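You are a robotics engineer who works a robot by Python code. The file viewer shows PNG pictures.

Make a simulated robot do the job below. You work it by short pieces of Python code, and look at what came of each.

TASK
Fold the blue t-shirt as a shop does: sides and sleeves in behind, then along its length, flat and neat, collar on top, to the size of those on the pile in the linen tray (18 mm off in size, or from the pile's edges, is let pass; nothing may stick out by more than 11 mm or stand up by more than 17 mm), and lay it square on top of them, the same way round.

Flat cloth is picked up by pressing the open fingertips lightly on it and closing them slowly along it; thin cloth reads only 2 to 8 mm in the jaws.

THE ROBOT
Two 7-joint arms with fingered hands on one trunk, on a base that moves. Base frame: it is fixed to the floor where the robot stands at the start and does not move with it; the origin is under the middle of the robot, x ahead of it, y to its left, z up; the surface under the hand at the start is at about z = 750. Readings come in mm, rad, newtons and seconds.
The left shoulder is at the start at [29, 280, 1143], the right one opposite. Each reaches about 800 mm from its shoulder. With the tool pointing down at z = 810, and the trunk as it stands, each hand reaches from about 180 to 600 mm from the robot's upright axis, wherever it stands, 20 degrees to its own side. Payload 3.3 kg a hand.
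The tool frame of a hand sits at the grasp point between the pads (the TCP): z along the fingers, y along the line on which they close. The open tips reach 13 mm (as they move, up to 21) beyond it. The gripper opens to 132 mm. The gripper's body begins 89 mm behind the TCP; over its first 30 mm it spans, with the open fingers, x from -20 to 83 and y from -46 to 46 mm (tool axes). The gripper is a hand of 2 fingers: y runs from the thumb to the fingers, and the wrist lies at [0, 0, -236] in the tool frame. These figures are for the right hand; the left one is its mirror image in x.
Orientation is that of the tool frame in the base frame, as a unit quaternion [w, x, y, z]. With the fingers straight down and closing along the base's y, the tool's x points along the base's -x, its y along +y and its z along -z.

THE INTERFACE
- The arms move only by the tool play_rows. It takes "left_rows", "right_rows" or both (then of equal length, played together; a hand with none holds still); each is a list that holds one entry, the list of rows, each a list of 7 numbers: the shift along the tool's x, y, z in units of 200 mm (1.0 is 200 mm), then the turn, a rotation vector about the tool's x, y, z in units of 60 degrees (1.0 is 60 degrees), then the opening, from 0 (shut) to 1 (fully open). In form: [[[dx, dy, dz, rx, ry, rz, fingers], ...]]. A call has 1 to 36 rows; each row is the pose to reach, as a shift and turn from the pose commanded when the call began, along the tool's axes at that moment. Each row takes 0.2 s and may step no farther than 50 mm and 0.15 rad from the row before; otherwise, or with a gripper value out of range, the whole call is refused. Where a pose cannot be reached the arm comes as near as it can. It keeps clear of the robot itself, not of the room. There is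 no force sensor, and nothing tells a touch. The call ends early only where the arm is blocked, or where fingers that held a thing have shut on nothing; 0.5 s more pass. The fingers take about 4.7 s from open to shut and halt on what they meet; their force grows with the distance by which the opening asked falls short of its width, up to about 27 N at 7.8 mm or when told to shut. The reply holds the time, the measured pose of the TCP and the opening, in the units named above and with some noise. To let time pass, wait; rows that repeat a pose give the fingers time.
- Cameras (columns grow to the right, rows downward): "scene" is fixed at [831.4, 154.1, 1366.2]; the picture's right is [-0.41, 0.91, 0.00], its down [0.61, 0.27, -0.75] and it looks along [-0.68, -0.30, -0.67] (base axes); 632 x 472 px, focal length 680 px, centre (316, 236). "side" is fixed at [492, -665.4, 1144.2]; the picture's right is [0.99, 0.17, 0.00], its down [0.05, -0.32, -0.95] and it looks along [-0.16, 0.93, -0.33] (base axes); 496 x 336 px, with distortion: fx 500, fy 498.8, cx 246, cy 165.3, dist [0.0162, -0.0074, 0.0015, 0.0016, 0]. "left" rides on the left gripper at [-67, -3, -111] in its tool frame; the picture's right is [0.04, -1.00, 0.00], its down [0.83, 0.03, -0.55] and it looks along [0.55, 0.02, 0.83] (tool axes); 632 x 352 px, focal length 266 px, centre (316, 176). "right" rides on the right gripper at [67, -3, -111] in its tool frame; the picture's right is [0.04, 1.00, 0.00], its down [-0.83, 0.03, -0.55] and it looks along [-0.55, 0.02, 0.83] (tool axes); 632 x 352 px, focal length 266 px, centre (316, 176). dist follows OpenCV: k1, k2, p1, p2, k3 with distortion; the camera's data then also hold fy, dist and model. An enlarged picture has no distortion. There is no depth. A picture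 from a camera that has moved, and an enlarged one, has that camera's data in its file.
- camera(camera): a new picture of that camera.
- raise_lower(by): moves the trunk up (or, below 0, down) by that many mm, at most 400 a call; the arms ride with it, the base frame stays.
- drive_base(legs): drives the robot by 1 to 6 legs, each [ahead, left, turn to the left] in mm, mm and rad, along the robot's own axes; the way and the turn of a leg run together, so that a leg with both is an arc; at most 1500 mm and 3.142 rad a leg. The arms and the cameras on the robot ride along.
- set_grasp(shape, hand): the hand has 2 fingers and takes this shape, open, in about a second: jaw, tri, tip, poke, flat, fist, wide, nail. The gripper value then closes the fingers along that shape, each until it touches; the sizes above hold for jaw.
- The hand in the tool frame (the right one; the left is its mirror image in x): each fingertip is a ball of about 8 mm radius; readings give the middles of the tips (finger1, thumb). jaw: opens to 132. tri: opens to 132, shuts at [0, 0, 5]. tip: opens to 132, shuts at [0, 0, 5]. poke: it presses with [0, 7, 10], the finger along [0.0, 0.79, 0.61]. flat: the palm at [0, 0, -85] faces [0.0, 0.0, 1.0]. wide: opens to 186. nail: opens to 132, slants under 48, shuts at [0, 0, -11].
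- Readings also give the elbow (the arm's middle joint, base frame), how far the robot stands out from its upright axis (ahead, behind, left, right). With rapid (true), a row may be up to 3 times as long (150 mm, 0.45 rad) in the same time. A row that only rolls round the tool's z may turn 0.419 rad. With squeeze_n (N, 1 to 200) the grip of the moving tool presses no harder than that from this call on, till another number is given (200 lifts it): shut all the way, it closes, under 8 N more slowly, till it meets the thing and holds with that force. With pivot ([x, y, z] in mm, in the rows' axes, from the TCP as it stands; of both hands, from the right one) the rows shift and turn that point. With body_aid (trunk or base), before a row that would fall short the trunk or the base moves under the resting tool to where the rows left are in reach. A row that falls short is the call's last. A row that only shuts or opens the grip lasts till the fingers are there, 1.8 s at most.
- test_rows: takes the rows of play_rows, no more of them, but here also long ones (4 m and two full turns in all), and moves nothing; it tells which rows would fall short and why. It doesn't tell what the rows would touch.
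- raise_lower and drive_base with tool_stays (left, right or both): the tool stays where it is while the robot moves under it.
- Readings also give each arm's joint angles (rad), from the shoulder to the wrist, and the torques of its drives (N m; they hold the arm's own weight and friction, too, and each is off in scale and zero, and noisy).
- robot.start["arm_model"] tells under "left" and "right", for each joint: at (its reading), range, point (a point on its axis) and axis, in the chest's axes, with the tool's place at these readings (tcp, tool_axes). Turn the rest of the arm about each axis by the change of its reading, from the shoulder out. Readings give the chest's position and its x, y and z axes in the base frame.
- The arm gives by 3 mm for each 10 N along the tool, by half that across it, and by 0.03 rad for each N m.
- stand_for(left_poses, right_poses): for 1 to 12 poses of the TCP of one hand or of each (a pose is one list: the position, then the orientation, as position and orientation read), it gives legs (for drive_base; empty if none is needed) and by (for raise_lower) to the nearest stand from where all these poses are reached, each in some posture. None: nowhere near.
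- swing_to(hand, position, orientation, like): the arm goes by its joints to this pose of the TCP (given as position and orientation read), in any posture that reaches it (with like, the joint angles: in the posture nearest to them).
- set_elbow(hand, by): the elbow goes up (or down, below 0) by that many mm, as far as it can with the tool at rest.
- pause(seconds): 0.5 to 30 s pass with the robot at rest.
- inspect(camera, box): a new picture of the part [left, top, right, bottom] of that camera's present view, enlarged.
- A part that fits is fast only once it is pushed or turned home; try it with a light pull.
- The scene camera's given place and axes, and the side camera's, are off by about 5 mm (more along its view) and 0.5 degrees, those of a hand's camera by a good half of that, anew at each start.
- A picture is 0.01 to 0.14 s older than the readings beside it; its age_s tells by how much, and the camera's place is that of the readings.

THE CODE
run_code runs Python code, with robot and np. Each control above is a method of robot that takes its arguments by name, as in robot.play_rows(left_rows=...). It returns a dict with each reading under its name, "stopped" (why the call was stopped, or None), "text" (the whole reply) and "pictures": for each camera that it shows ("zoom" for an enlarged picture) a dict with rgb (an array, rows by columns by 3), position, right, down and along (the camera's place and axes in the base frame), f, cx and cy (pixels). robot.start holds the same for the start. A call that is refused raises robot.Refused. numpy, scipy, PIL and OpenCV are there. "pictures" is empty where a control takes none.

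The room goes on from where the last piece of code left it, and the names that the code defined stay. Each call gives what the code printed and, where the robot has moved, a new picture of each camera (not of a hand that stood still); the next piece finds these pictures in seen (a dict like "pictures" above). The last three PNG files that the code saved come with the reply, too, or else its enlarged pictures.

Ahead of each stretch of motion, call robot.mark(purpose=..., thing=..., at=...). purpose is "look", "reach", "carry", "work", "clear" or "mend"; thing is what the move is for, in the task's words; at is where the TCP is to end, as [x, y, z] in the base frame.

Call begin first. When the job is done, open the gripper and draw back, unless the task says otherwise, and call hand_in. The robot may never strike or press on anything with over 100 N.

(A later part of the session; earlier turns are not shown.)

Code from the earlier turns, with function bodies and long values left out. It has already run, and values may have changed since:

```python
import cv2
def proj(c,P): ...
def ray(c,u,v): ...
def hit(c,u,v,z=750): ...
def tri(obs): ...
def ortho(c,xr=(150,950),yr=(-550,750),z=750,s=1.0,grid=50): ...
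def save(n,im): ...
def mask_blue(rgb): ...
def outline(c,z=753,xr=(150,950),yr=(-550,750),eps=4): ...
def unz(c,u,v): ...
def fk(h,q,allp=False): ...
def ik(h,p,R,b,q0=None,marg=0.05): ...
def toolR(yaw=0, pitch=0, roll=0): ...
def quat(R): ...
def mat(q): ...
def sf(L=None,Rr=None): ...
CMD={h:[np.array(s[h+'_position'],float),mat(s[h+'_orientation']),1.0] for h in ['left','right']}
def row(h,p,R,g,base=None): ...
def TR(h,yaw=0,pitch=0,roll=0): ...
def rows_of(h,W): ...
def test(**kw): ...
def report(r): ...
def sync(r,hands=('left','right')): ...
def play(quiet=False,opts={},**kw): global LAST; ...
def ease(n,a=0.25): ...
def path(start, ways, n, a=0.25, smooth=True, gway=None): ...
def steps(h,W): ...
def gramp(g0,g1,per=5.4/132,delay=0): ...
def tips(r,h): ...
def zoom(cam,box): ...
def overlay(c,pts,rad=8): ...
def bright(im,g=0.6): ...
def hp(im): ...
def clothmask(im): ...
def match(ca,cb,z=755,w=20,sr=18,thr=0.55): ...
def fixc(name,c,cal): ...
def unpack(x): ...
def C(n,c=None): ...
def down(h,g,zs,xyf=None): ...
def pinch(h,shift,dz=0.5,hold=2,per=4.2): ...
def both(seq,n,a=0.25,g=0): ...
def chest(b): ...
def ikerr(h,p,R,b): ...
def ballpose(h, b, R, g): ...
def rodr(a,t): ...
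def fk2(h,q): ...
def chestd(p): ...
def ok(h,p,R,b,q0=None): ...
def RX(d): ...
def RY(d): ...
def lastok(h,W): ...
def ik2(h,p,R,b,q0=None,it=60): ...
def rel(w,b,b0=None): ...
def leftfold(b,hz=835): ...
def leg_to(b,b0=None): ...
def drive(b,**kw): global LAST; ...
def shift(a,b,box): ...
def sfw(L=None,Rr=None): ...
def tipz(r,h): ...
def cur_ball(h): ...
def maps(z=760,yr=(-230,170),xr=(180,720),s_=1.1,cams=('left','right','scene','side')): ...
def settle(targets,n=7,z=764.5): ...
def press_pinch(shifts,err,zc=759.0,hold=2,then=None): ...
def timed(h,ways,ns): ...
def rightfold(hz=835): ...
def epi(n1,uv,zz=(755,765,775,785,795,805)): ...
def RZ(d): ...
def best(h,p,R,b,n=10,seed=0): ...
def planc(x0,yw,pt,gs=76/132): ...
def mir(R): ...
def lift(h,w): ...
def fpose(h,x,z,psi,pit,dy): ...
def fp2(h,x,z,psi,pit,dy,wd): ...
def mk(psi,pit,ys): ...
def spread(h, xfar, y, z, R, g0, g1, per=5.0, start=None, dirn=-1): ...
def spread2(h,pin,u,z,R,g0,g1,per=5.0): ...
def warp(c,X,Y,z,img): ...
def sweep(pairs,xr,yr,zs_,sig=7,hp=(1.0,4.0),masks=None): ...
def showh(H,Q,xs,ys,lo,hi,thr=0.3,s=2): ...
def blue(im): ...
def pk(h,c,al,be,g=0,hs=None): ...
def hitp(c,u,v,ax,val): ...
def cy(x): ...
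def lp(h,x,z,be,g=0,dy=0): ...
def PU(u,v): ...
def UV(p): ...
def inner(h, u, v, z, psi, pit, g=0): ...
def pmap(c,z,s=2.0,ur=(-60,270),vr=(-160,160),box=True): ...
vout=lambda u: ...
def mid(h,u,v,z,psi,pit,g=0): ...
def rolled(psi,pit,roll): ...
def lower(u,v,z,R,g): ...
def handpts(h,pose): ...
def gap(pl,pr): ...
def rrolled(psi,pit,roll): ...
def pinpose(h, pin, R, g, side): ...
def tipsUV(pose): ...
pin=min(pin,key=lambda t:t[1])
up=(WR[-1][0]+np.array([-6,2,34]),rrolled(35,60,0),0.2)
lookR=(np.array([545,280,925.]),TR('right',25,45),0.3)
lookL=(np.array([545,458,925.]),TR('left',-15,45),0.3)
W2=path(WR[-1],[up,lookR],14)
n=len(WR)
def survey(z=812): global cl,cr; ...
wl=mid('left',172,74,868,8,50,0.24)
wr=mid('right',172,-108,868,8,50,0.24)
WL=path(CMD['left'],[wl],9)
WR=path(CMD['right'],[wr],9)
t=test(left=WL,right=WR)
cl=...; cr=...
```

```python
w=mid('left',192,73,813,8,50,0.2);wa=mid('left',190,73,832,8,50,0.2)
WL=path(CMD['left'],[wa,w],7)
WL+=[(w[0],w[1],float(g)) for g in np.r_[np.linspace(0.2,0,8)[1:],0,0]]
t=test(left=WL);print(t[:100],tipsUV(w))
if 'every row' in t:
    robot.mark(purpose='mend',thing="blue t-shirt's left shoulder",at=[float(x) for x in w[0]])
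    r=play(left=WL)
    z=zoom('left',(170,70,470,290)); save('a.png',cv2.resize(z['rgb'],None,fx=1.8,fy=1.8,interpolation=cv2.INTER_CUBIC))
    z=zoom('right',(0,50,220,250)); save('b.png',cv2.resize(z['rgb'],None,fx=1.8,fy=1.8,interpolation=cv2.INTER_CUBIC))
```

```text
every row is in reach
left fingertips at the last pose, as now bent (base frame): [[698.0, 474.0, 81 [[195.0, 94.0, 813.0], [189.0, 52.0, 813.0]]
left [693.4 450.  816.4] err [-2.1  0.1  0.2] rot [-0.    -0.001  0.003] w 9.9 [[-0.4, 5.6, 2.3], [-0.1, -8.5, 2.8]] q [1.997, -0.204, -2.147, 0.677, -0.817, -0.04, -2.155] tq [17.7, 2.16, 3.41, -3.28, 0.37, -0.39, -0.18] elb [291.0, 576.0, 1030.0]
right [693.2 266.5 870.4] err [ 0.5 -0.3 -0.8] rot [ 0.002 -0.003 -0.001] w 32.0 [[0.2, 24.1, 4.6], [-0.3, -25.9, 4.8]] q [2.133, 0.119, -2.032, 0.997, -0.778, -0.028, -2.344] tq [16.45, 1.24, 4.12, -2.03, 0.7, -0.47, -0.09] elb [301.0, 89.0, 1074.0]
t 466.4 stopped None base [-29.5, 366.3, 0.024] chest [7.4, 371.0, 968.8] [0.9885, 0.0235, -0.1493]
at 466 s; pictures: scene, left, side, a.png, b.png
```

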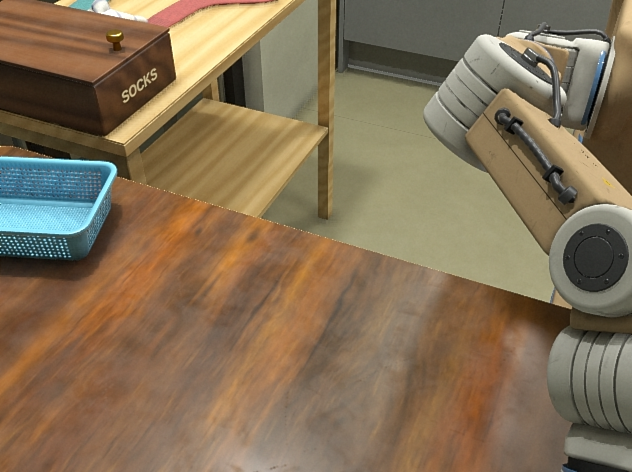

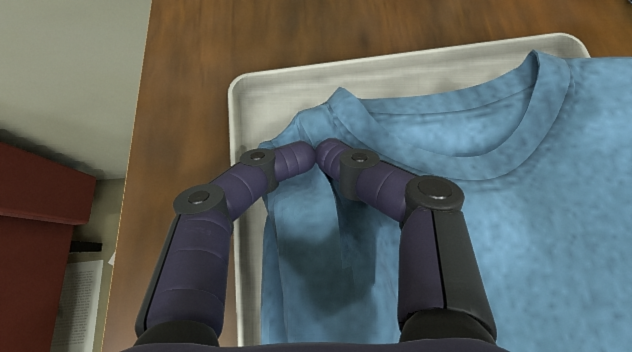

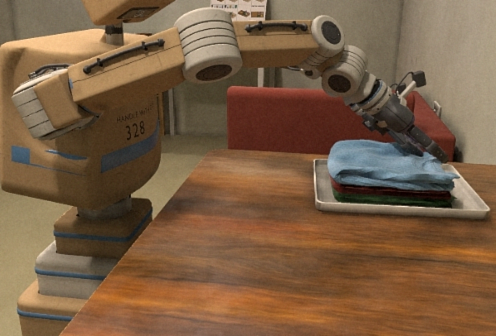

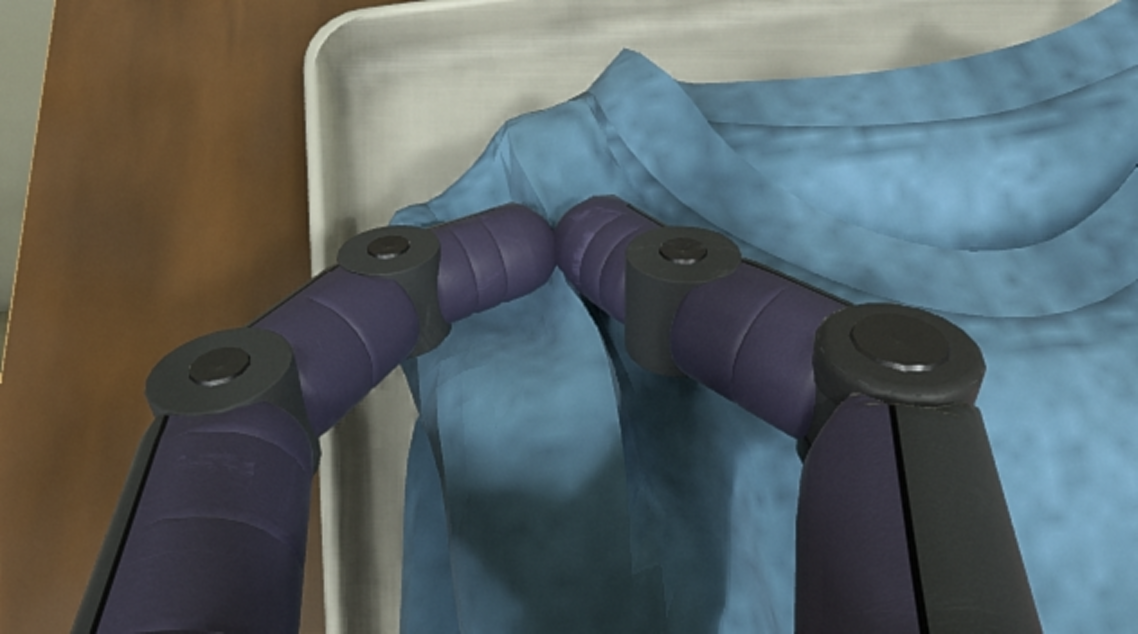

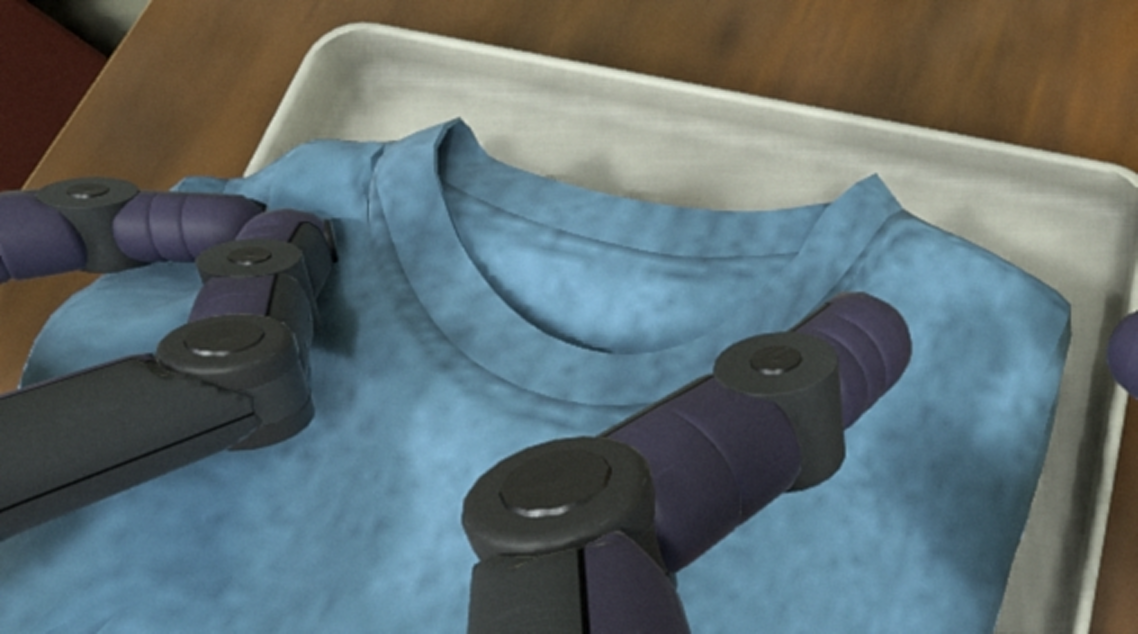

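```python
WL=path(CMD['left'],[mid('left',191,71,833,8,50,0)],4)
r=play(left=WL)
z=zoom('left',(170,70,470,290)); save('a.png',cv2.resize(z['rgb'],None,fx=1.8,fy=1.8,interpolation=cv2.INTER_CUBIC))
z=zoom('right',(0,50,220,250)); save('b.png',cv2.resize(z['rgb'],None,fx=1.8,fy=1.8,interpolation=cv2.INTER_CUBIC))
cl=C('left',robot.camera(camera='left')['pictures']['left']);cr=C('right',robot.camera(camera='right')['pictures']['right'])
save('c.png',np.hstack([pmap(cl,815,ur=(40,270)),pmap(cr,815,ur=(40,270))]))
```

```text
left [692.8 448.2 836.4] err [-1.8  0.4  0.2] rot [-0.    -0.001  0.003] w 9.9 [[-0.4, 5.6, 2.3], [-0.1, -8.5, 2.8]] q [2.032, -0.218, -2.142, 0.646, -0.845, 0.0, -2.166] tq [17.95, 1.42, 3.34, -3.67, 0.43, -0.39, -0.17] elb [287.0, 572.0, 1039.0]
right [693.2 266.4 870.5] err [ 0.5 -0.4 -0.7] rot [ 0.002 -0.003 -0.001] w 32.0 [[0.2, 24.1, 4.6], [-0.3, -25.9, 4.8]] q [2.133, 0.119, -2.032, 0.997, -0.778, -0.028, -2.342] tq [16.18, 1.22, 4.04, -1.84, 0.69, -0.49, -0.09] elb [301.0, 89.0, 1074.0]
t 467.5 stopped None base [-29.5, 366.3, 0.024] chest [7.5, 371.0, 968.8] [0.9885, 0.0235, -0.1494]
at 468 s; pictures: scene, left, side, a.png, b.png, c.png
```

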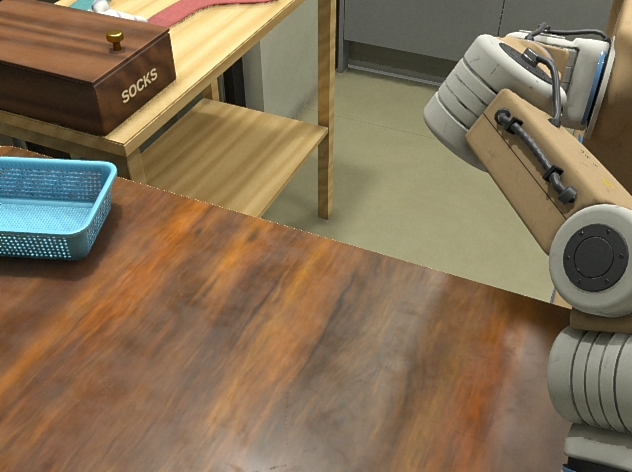

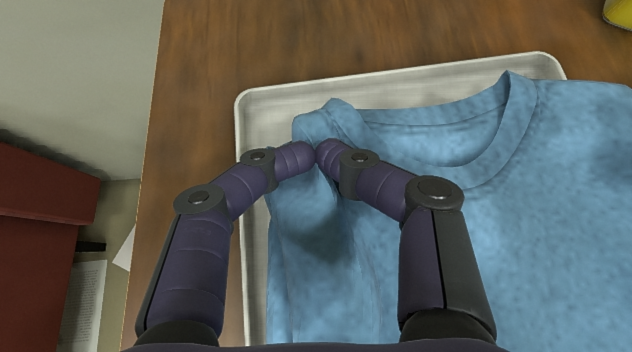

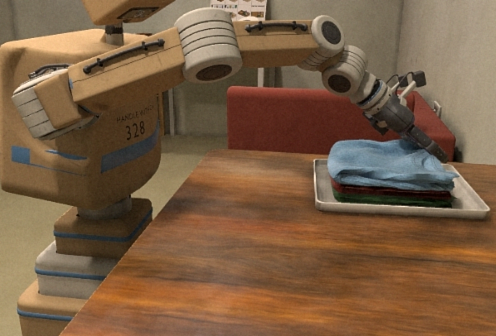

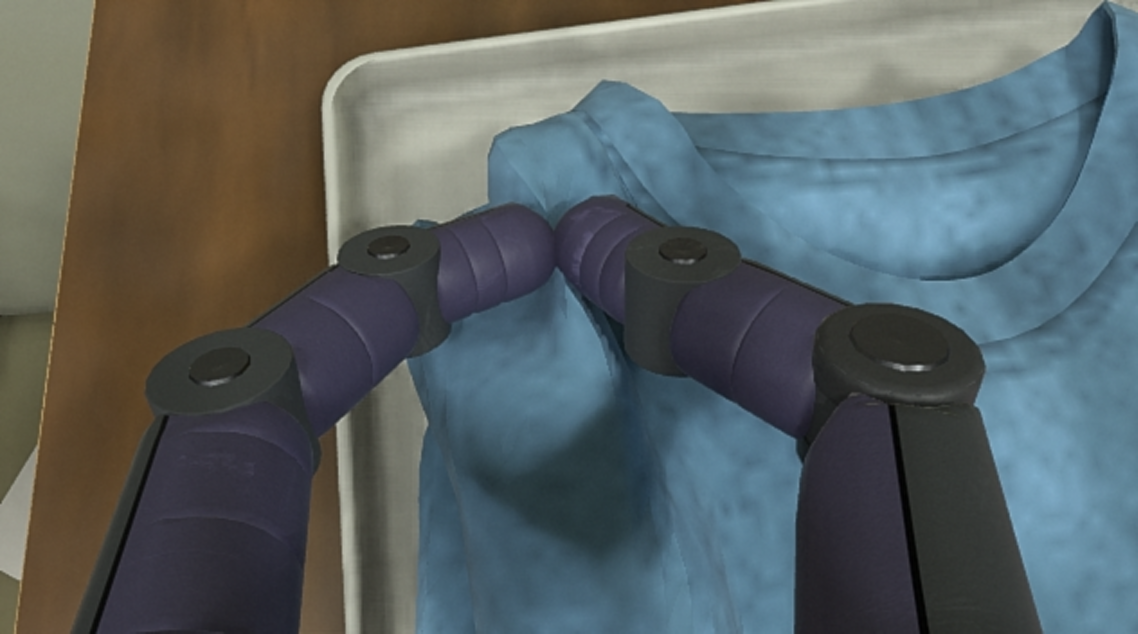

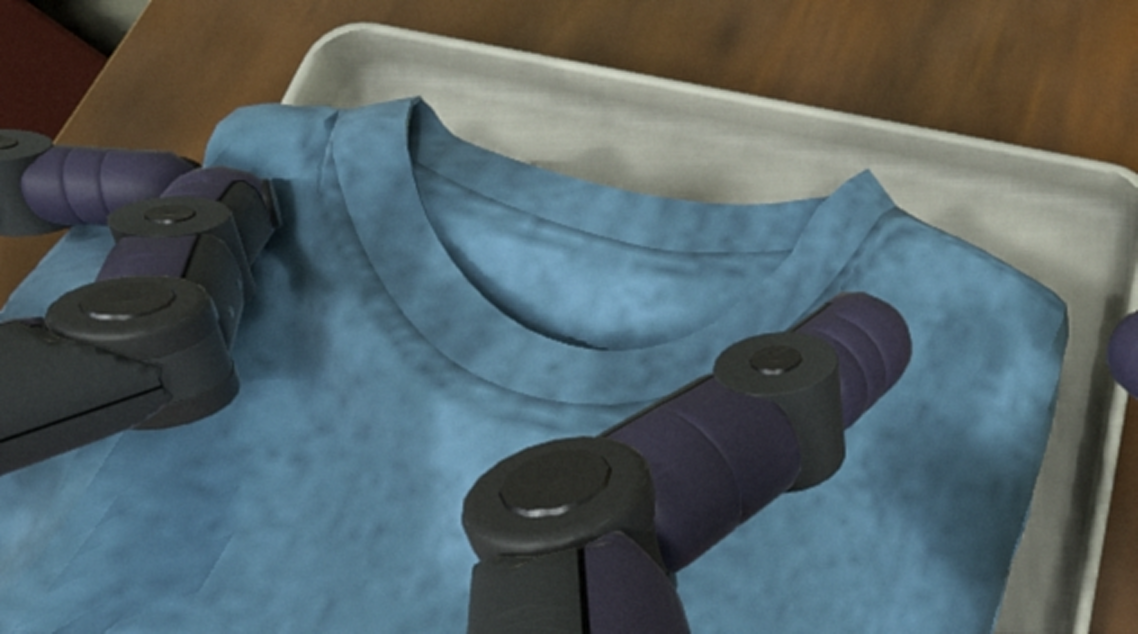

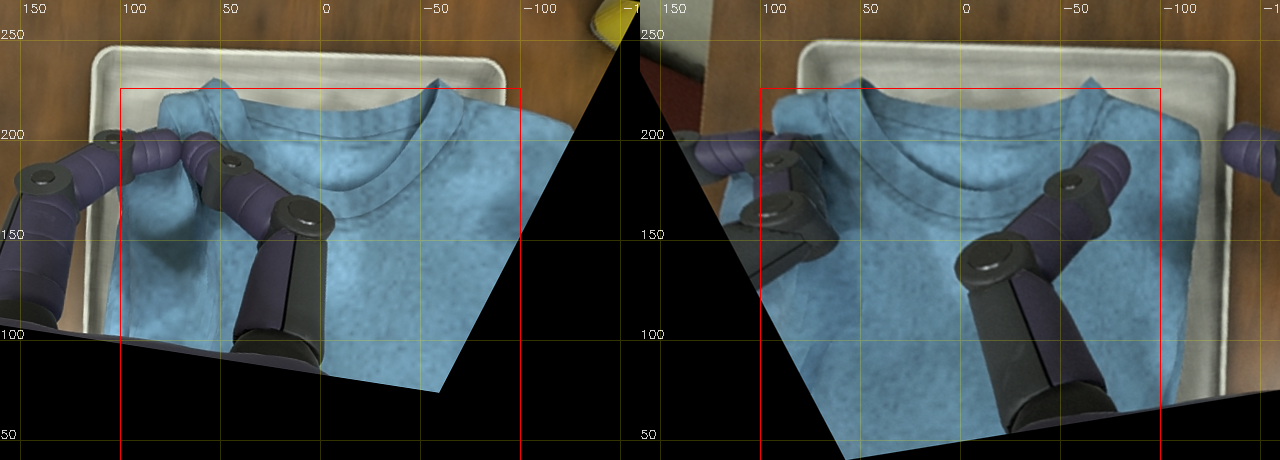

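```python
l1=ballpose('left',np.r_[PU(176,52),868],rolled(12,54,0),0);l2=ballpose('left',np.r_[PU(148,8),898],rolled(16,58,0),0)
wr=inner('right',185,-140,818,33,57)
n=11
WL=path(CMD['left'],[l1,l2],n);WR=path(CMD['right'],[mid('right',180,-142,850,22,54,0.1),wr],n,gway=gramp(0.24,0))
t=test(left=WL,right=WR);print(t[:200],min(gap(a,b) for a,b in zip(WL,WR)))
if 'every row' in t:
    robot.mark(purpose='mend',thing="blue t-shirt's left shoulder",at=[float(x) for x in l2[0]])
    r=play(left=WL,right=WR)
    z=zoom('side',(305,90,496,230)); save('c.png',cv2.resize(z['rgb'],None,fx=2,fy=2,interpolation=cv2.INTER_CUBIC))
    cl=C('left',robot.camera(camera='left')['pictures']['left']);cr=C('right',robot.camera(camera='right')['pictures']['right'])
    save('a.png',np.hstack([pmap(cl,802,ur=(0,270)),pmap(cr,810,ur=(0,270))]))
    save('b.png',cv2.resize(cl['rgb'],None,fx=1.8,fy=1.8,interpolation=cv2.INTER_CUBIC))
```

```text
every row is in reach
left fingertips at the last pose, as now bent (base frame): [[658.0, 388.0, 900.0], [656.0, 373.0, 899.0]]
right fingertips at the last pose, as now bent (base frame): [[732.0, 2 88.17045983156882
left [654.8 381.9 900.3] err [-2.6  0.2 -0.3] rot [0.    0.006 0.004] w 9.5 [[-0.4, 5.6, 2.3], [-0.1, -8.5, 2.8]] q [2.199, -0.154, -2.026, 1.019, -0.831, -0.194, -2.068] tq [16.92, 3.13, 4.83, -3.59, 0.45, -0.47, -0.08] elb [274.0, 588.0, 1088.0]
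right [714.6 228.  820.3] err [ 0.9 -0.5 -0.4] rot [ 0.001 -0.001  0.005] w 0.7 [[0.6, 5.9, 5.3], [-0.1, -8.3, 3.8]] q [1.932, 0.365, -2.094, 0.913, -0.265, 0.305, -2.826] tq [17.82, 0.52, 4.8, -1.44, 0.99, -0.29, -0.04] elb [307.1, 18.0, 1014.0]
t 471.0 stopped None base [-29.5, 366.3, 0.024] chest [7.4, 370.5, 968.8] [0.9885, 0.0236, -0.1494]
at 471 s; pictures: scene, right, left, side, c.png, a.png, b.png
```

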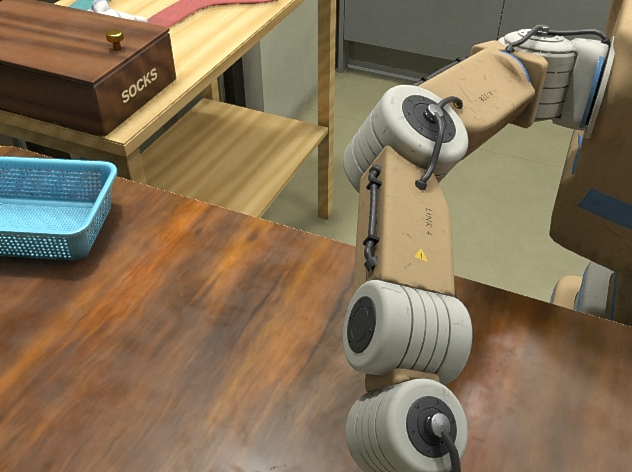

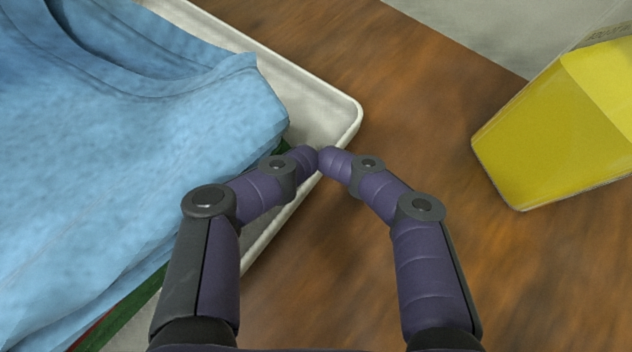

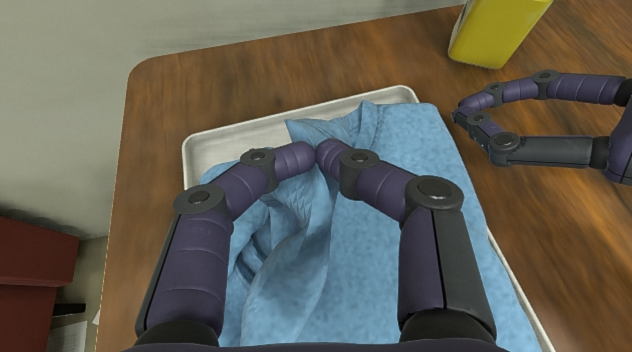

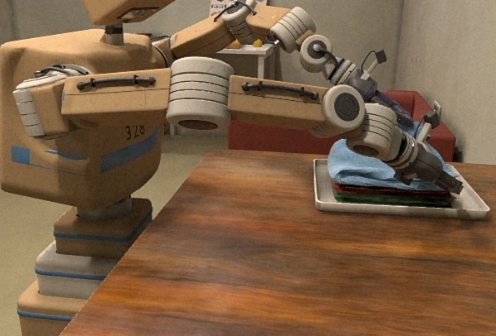

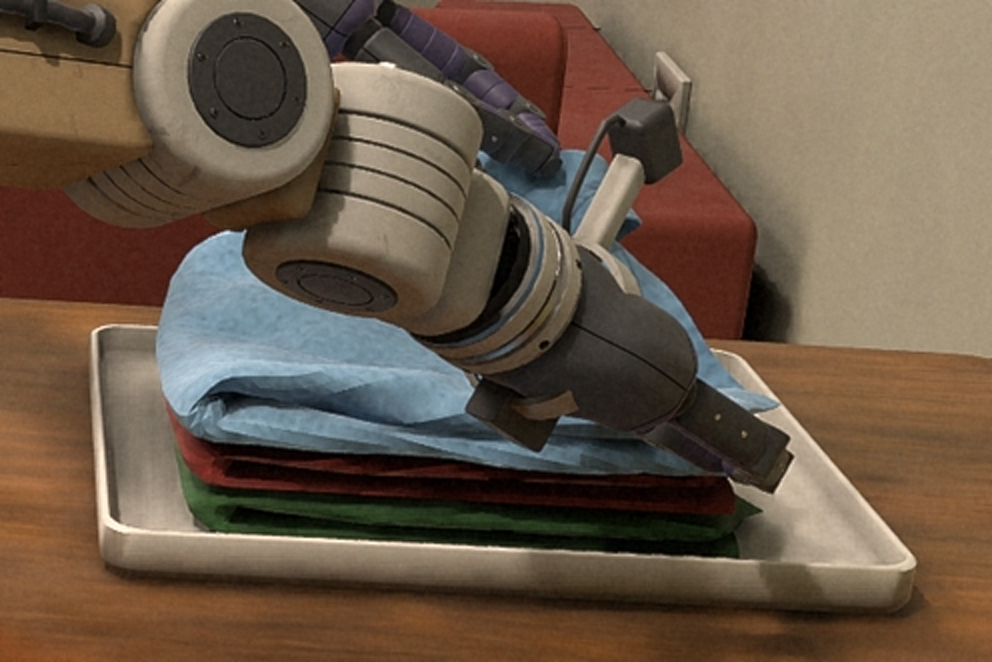

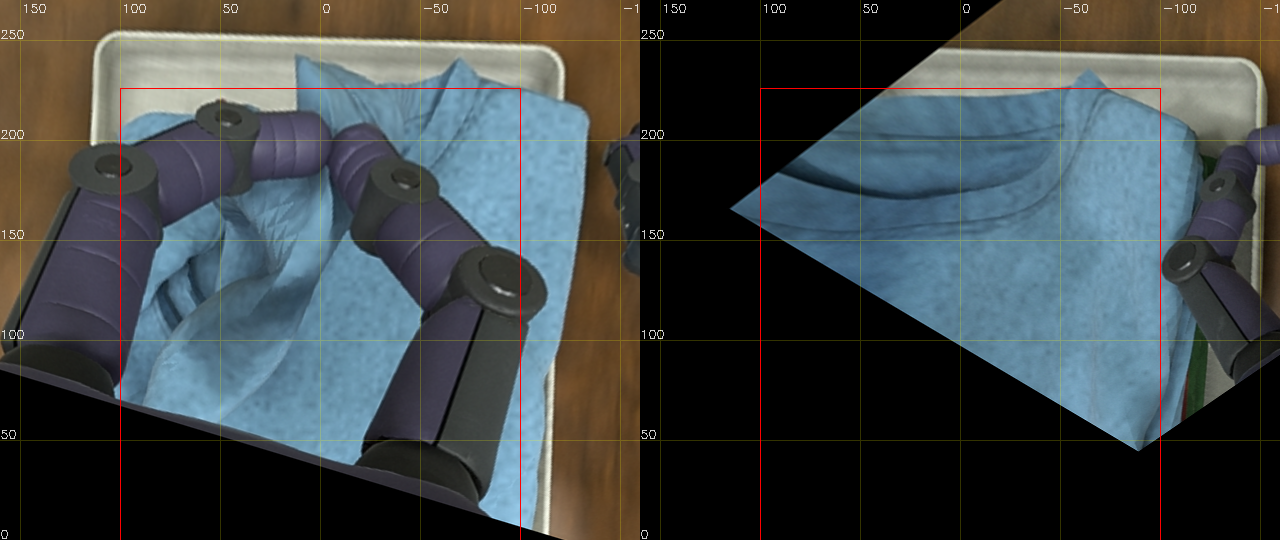

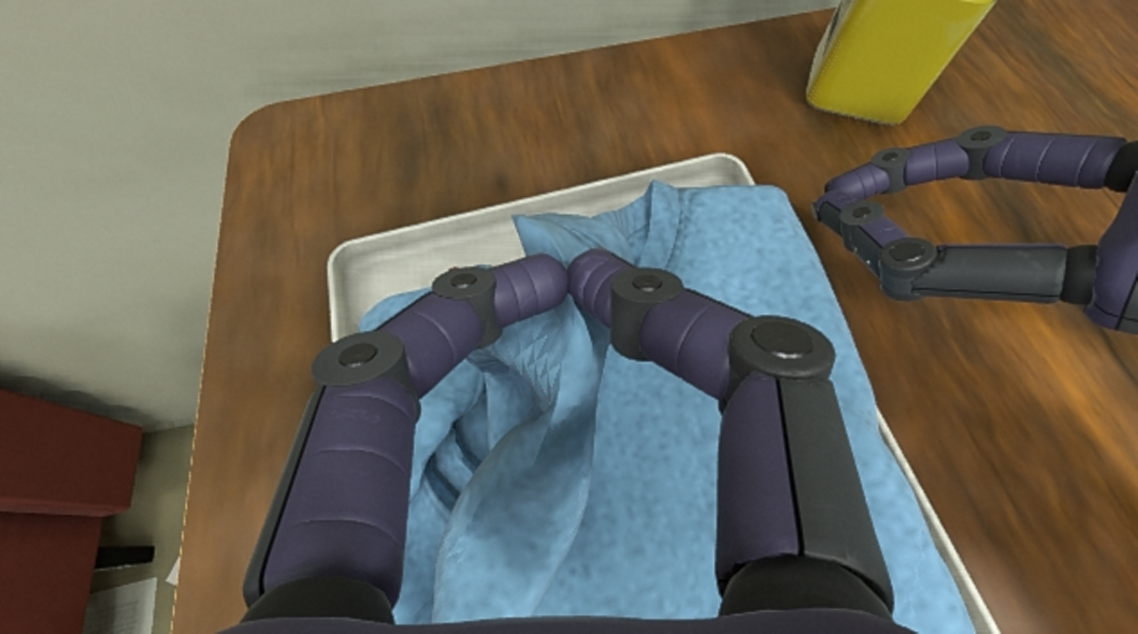

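```python
ways=[ballpose('left',np.r_[PU(164,26),878],rolled(15,56,-4),0),ballpose('left',np.r_[PU(183,62),850],rolled(13,54,-14),0),
      ballpose('left',np.r_[PU(191,87),829],rolled(12,53,-26),0),ballpose('left',np.r_[PU(192,92),820],rolled(12,53,-32),0)]
WL=path(CMD['left'],ways,14)
t=test(left=WL);print(t[:200])
if 'every row' in t:
    robot.mark(purpose='mend',thing="blue t-shirt's left shoulder",at=[float(x) for x in ways[-1][0]])
    r=play(left=WL)
    z=zoom('side',(305,90,496,230)); save('c.png',cv2.resize(z['rgb'],None,fx=2,fy=2,interpolation=cv2.INTER_CUBIC))
    cl=C('left',robot.camera(camera='left')['pictures']['left']);cr=C('right',robot.camera(camera='right')['pictures']['right'])
    save('a.png',np.hstack([pmap(cl,812,ur=(0,270)),pmap(cr,815,ur=(0,270))]))
    save('b.png',cv2.resize(cl['rgb'],None,fx=1.8,fy=1.8,interpolation=cv2.INTER_CUBIC));print(UV(cl['position']),UV(cr['position']))
```

```text
every row is in reach
left fingertips at the last pose, as now bent (base frame): [[692.0, 475.0, 819.0], [696.0, 461.0, 825.0]]
left [691.  469.8 822.6] err [-2.5  0.7 -0.4] rot [ 0.003  0.001 -0.003] w 9.5 [[-0.4, 5.6, 2.3], [-0.1, -8.5, 2.8]] q [1.977, 0.021, -1.932, 0.944, -0.794, -0.267, -1.77] tq [17.77, 1.02, 5.34, -2.74, 0.56, -0.37, -0.18] elb [300.0, 638.0, 1033.0]
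right [714.  228.4 820.7] err [ 0.3 -0.1 -0. ] rot [-0.    -0.002  0.002] w 0.0 [[0.6, 5.9, 5.3], [-0.1, -8.3, 3.8]] q [1.934, 0.367, -2.093, 0.92, -0.265, 0.302, -2.826] tq [17.22, -0.06, 4.66, -1.44, 1.07, -0.24, -0.1] elb [307.0, 17.0, 1014.0]
t 474.0 stopped None base [-29.5, 366.3, 0.024] chest [7.6, 370.9, 968.8] [0.9885, 0.0235, -0.1495]
[136.30229584 135.49595019] [ 133.77190475 -179.03167674]
at 475 s; pictures: scene, left, side, c.png, a.png, b.png
```

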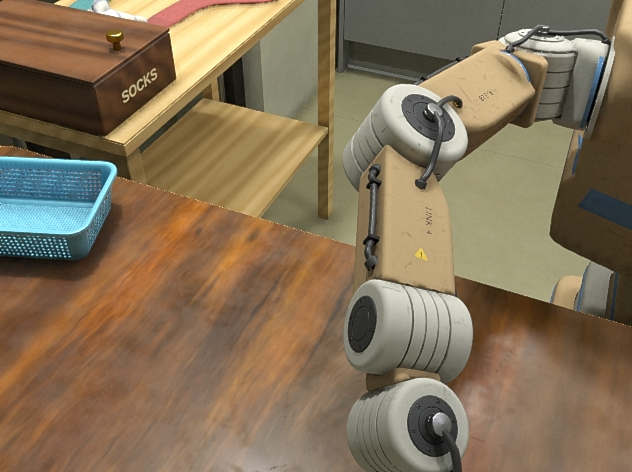

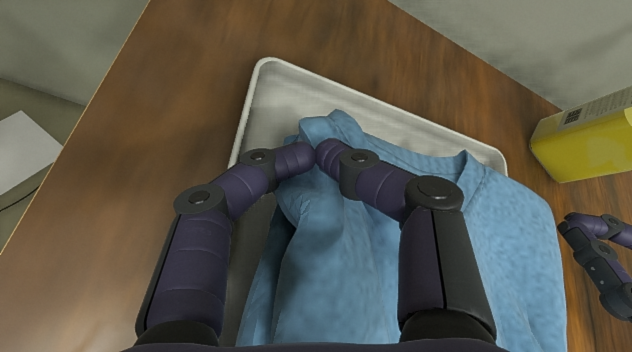

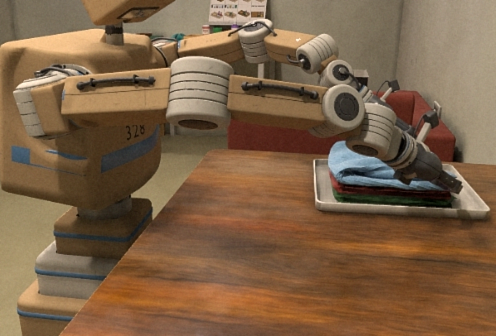

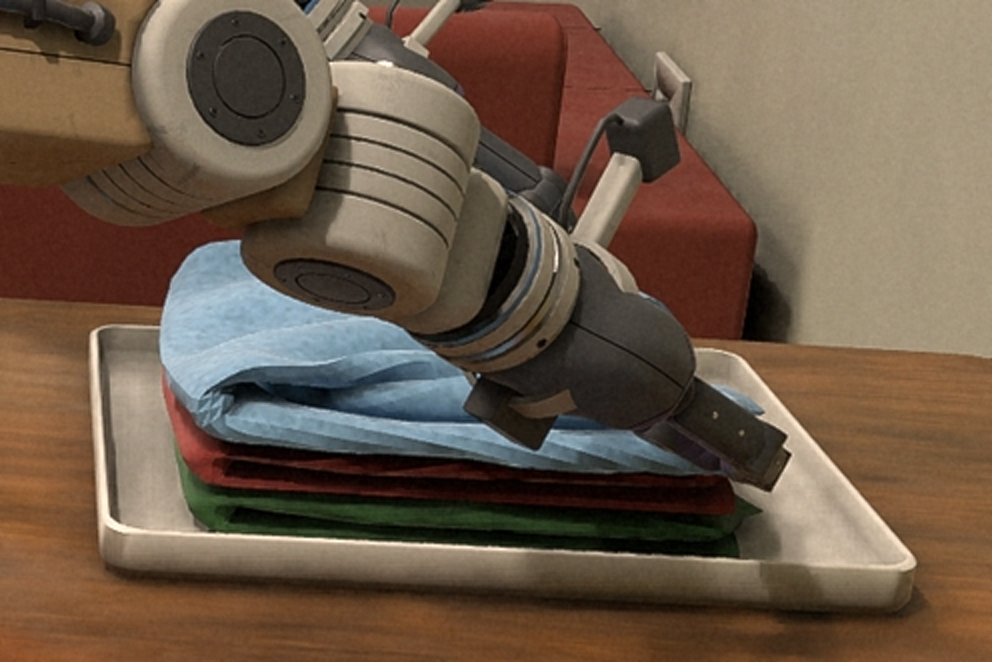

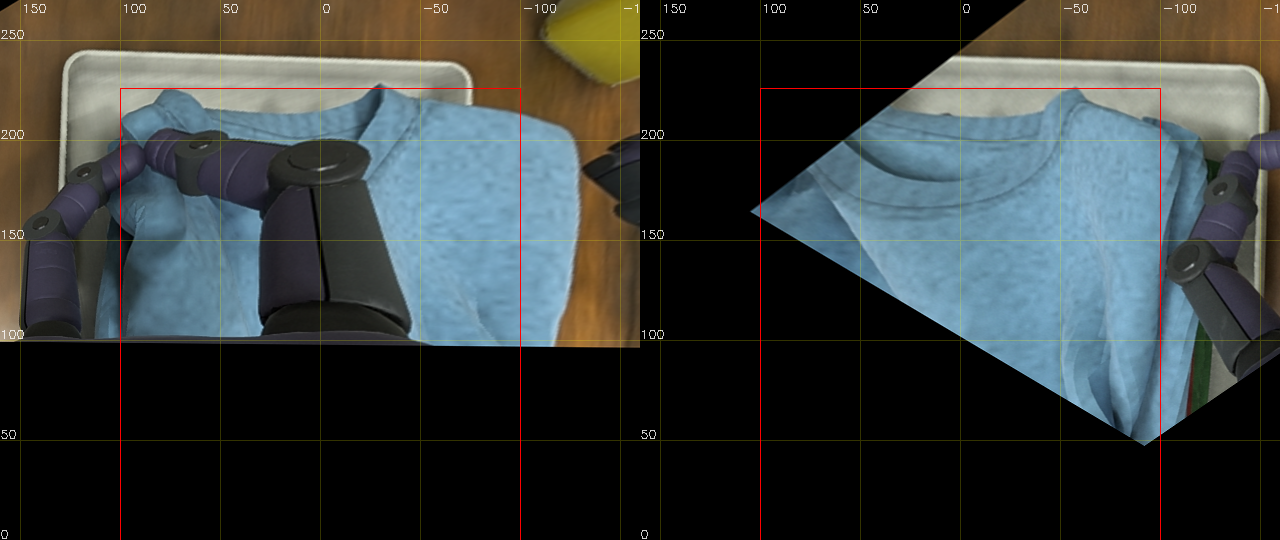

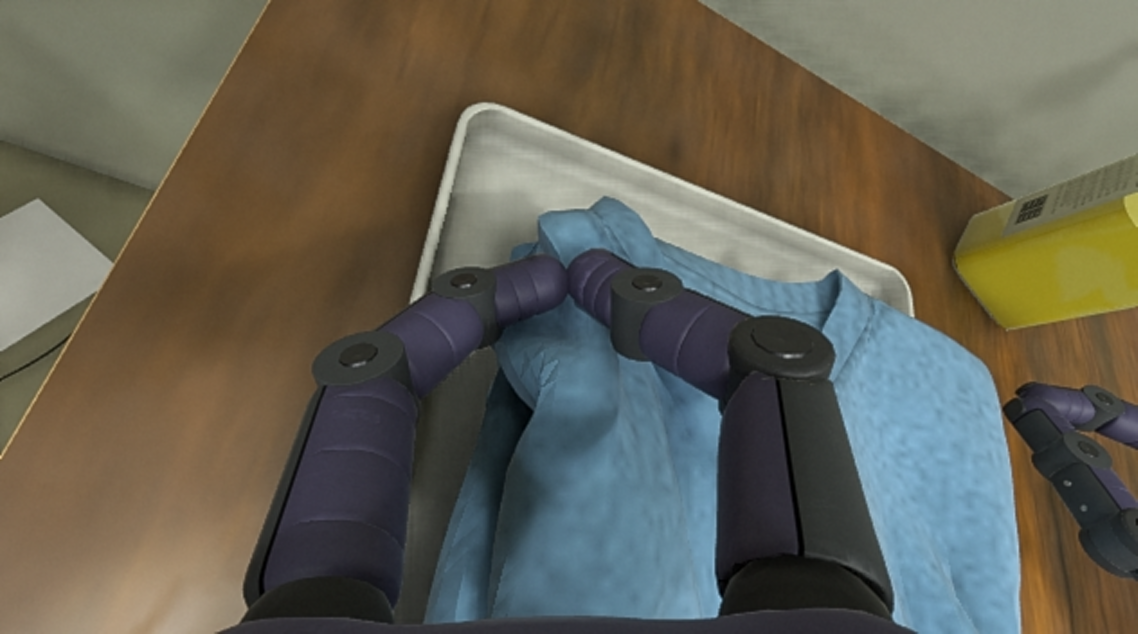

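```python
z=zoom('right',(0,60,330,352)); save('a.png',cv2.resize(z['rgb'],None,fx=1.8,fy=1.8,interpolation=cv2.INTER_CUBIC))
z=zoom('left',(200,90,460,352)); a=cv2.resize(z['rgb'],None,fx=1.8,fy=1.8,interpolation=cv2.INTER_CUBIC);save('b.png',np.clip((a/255.)**0.75*255,0,255).astype(np.uint8))
H,Q,xs,ys=sweep([(cl,cr)],(560,760),(230,510),np.arange(780,860,1.0),masks=blue,sig=6)
save('c.png',showh(H,Q,xs,ys,790,845,s=3))
```

```text
at 478 s; pictures: a.png, b.png, c.png
```

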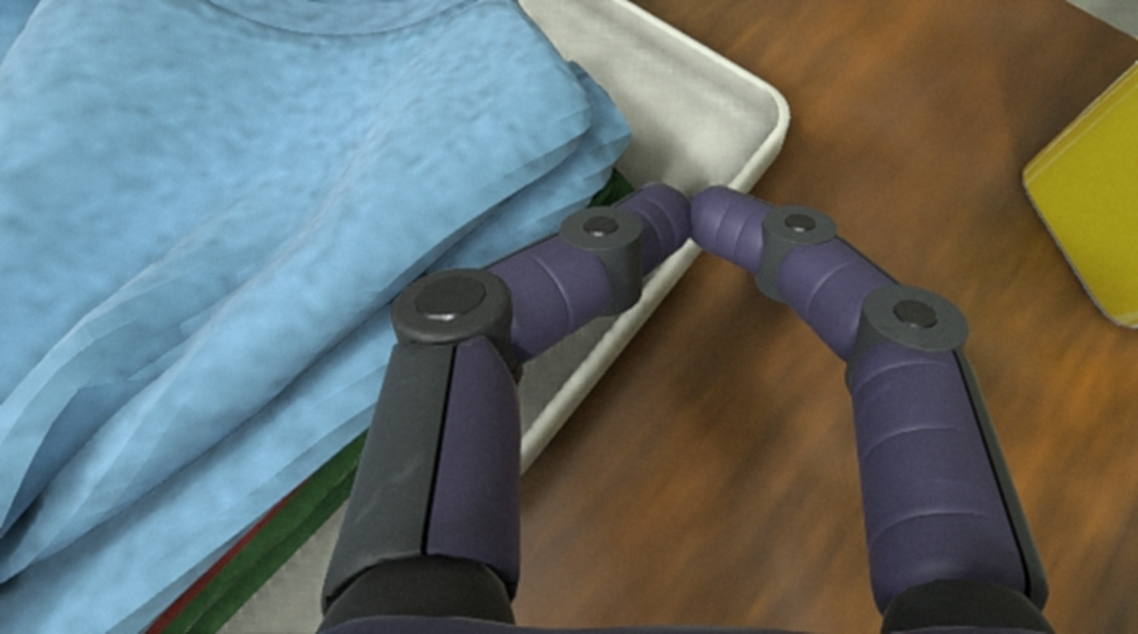

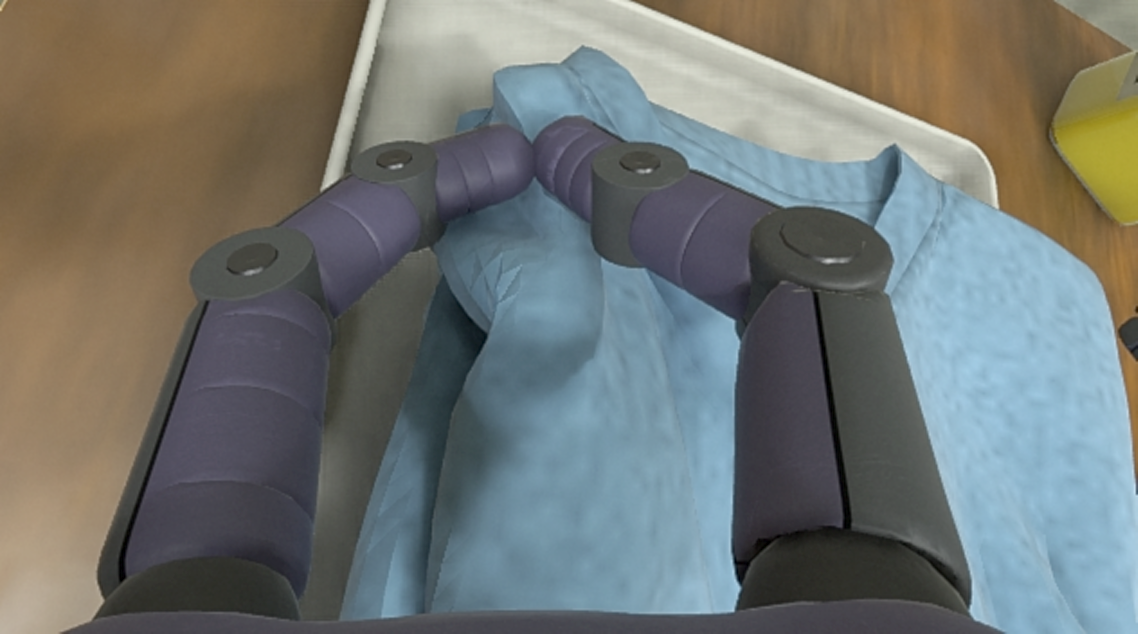

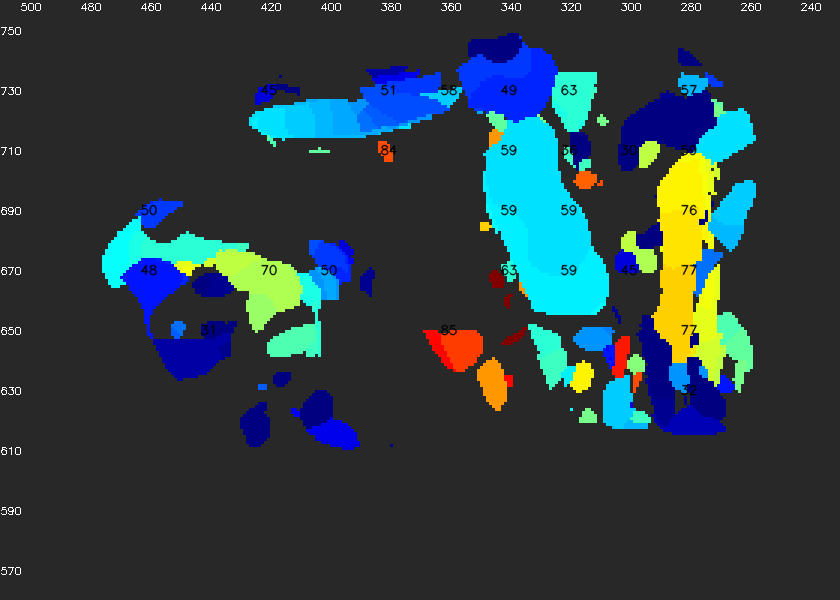

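```python
R=rolled(12,53,-30)
w0=ballpose('left',np.r_[PU(192,88),819],R,0)
WL=path(CMD['left'],[w0],2)+[(w0[0]+np.array([0,1.5*i,1.0*i]),R,0.04*(i+1)) for i in range(3)]
wl=mid('left',120,150,880,45,48,0.15)
WL+=path(WL[-1],[ballpose('left',np.r_[PU(186,98),846],rolled(18,53,-20),0.13),wl],10)
wr=mid('right',140,-20,890,30,56,0.2)
n=len(WL)
WR=[tuple(CMD['right'])]*4+path(CMD['right'],[mid('right',178,-135,862,32,57,0.05),wr],n-4,gway=gramp(0,0.2))
t=test(left=WL,right=WR);print(t[:200],min(gap(a,b) for a,b in zip(WL,WR)))
if 'every row' in t:
    robot.mark(purpose='mend',thing="blue t-shirt's left side",at=[float(x) for x in wl[0]])
    r=play(left=WL,right=WR)
    HH=survey();print(UV(cl['position']),UV(cr['position']))
```

```text
every row is in reach
left fingertips at the last pose, as now bent (base frame): [[620.0, 526.0, 882.0], [611.0, 514.0, 881.0]]
right fingertips at the last pose, as now bent (base frame): [[660.0, 3 114.34251435407901
left [615.1 522.1 883.4] err [-2.4  0.1  0.1] rot [ 0.002 -0.001  0.004] w 20.7 [[-0.6, 18.3, 5.3], [-0.1, -19.0, 4.1]] q [2.267, 0.456, -2.117, 1.358, -0.529, 0.279, -2.674] tq [17.14, -1.15, 6.85, -2.84, 0.79, -0.28, -0.02] elb [252.0, 764.0, 1097.0]
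right [652.8 350.7 892.4] err [-0.1  0.8 -0.4] rot [-0.002 -0.005 -0.001] w 25.8 [[0.4, 20.9, 5.0], [0.4, -21.8, 5.9]] q [2.15, 0.213, -1.991, 1.222, -0.531, 0.007, -2.532] tq [15.83, 1.33, 5.07, -1.8, 0.93, -0.4, -0.09] elb [297.0, 62.0, 1079.0]
t 485.4 stopped None base [-29.5, 366.3, 0.024] chest [7.2, 372.0, 968.8] [0.9885, 0.0234, -0.1491]
[ 82.34657074 179.48157185] [ 84.45793898 -47.12677517]
at 485 s; pictures: scene, right, left, side, a.png, b.png, c.png
```

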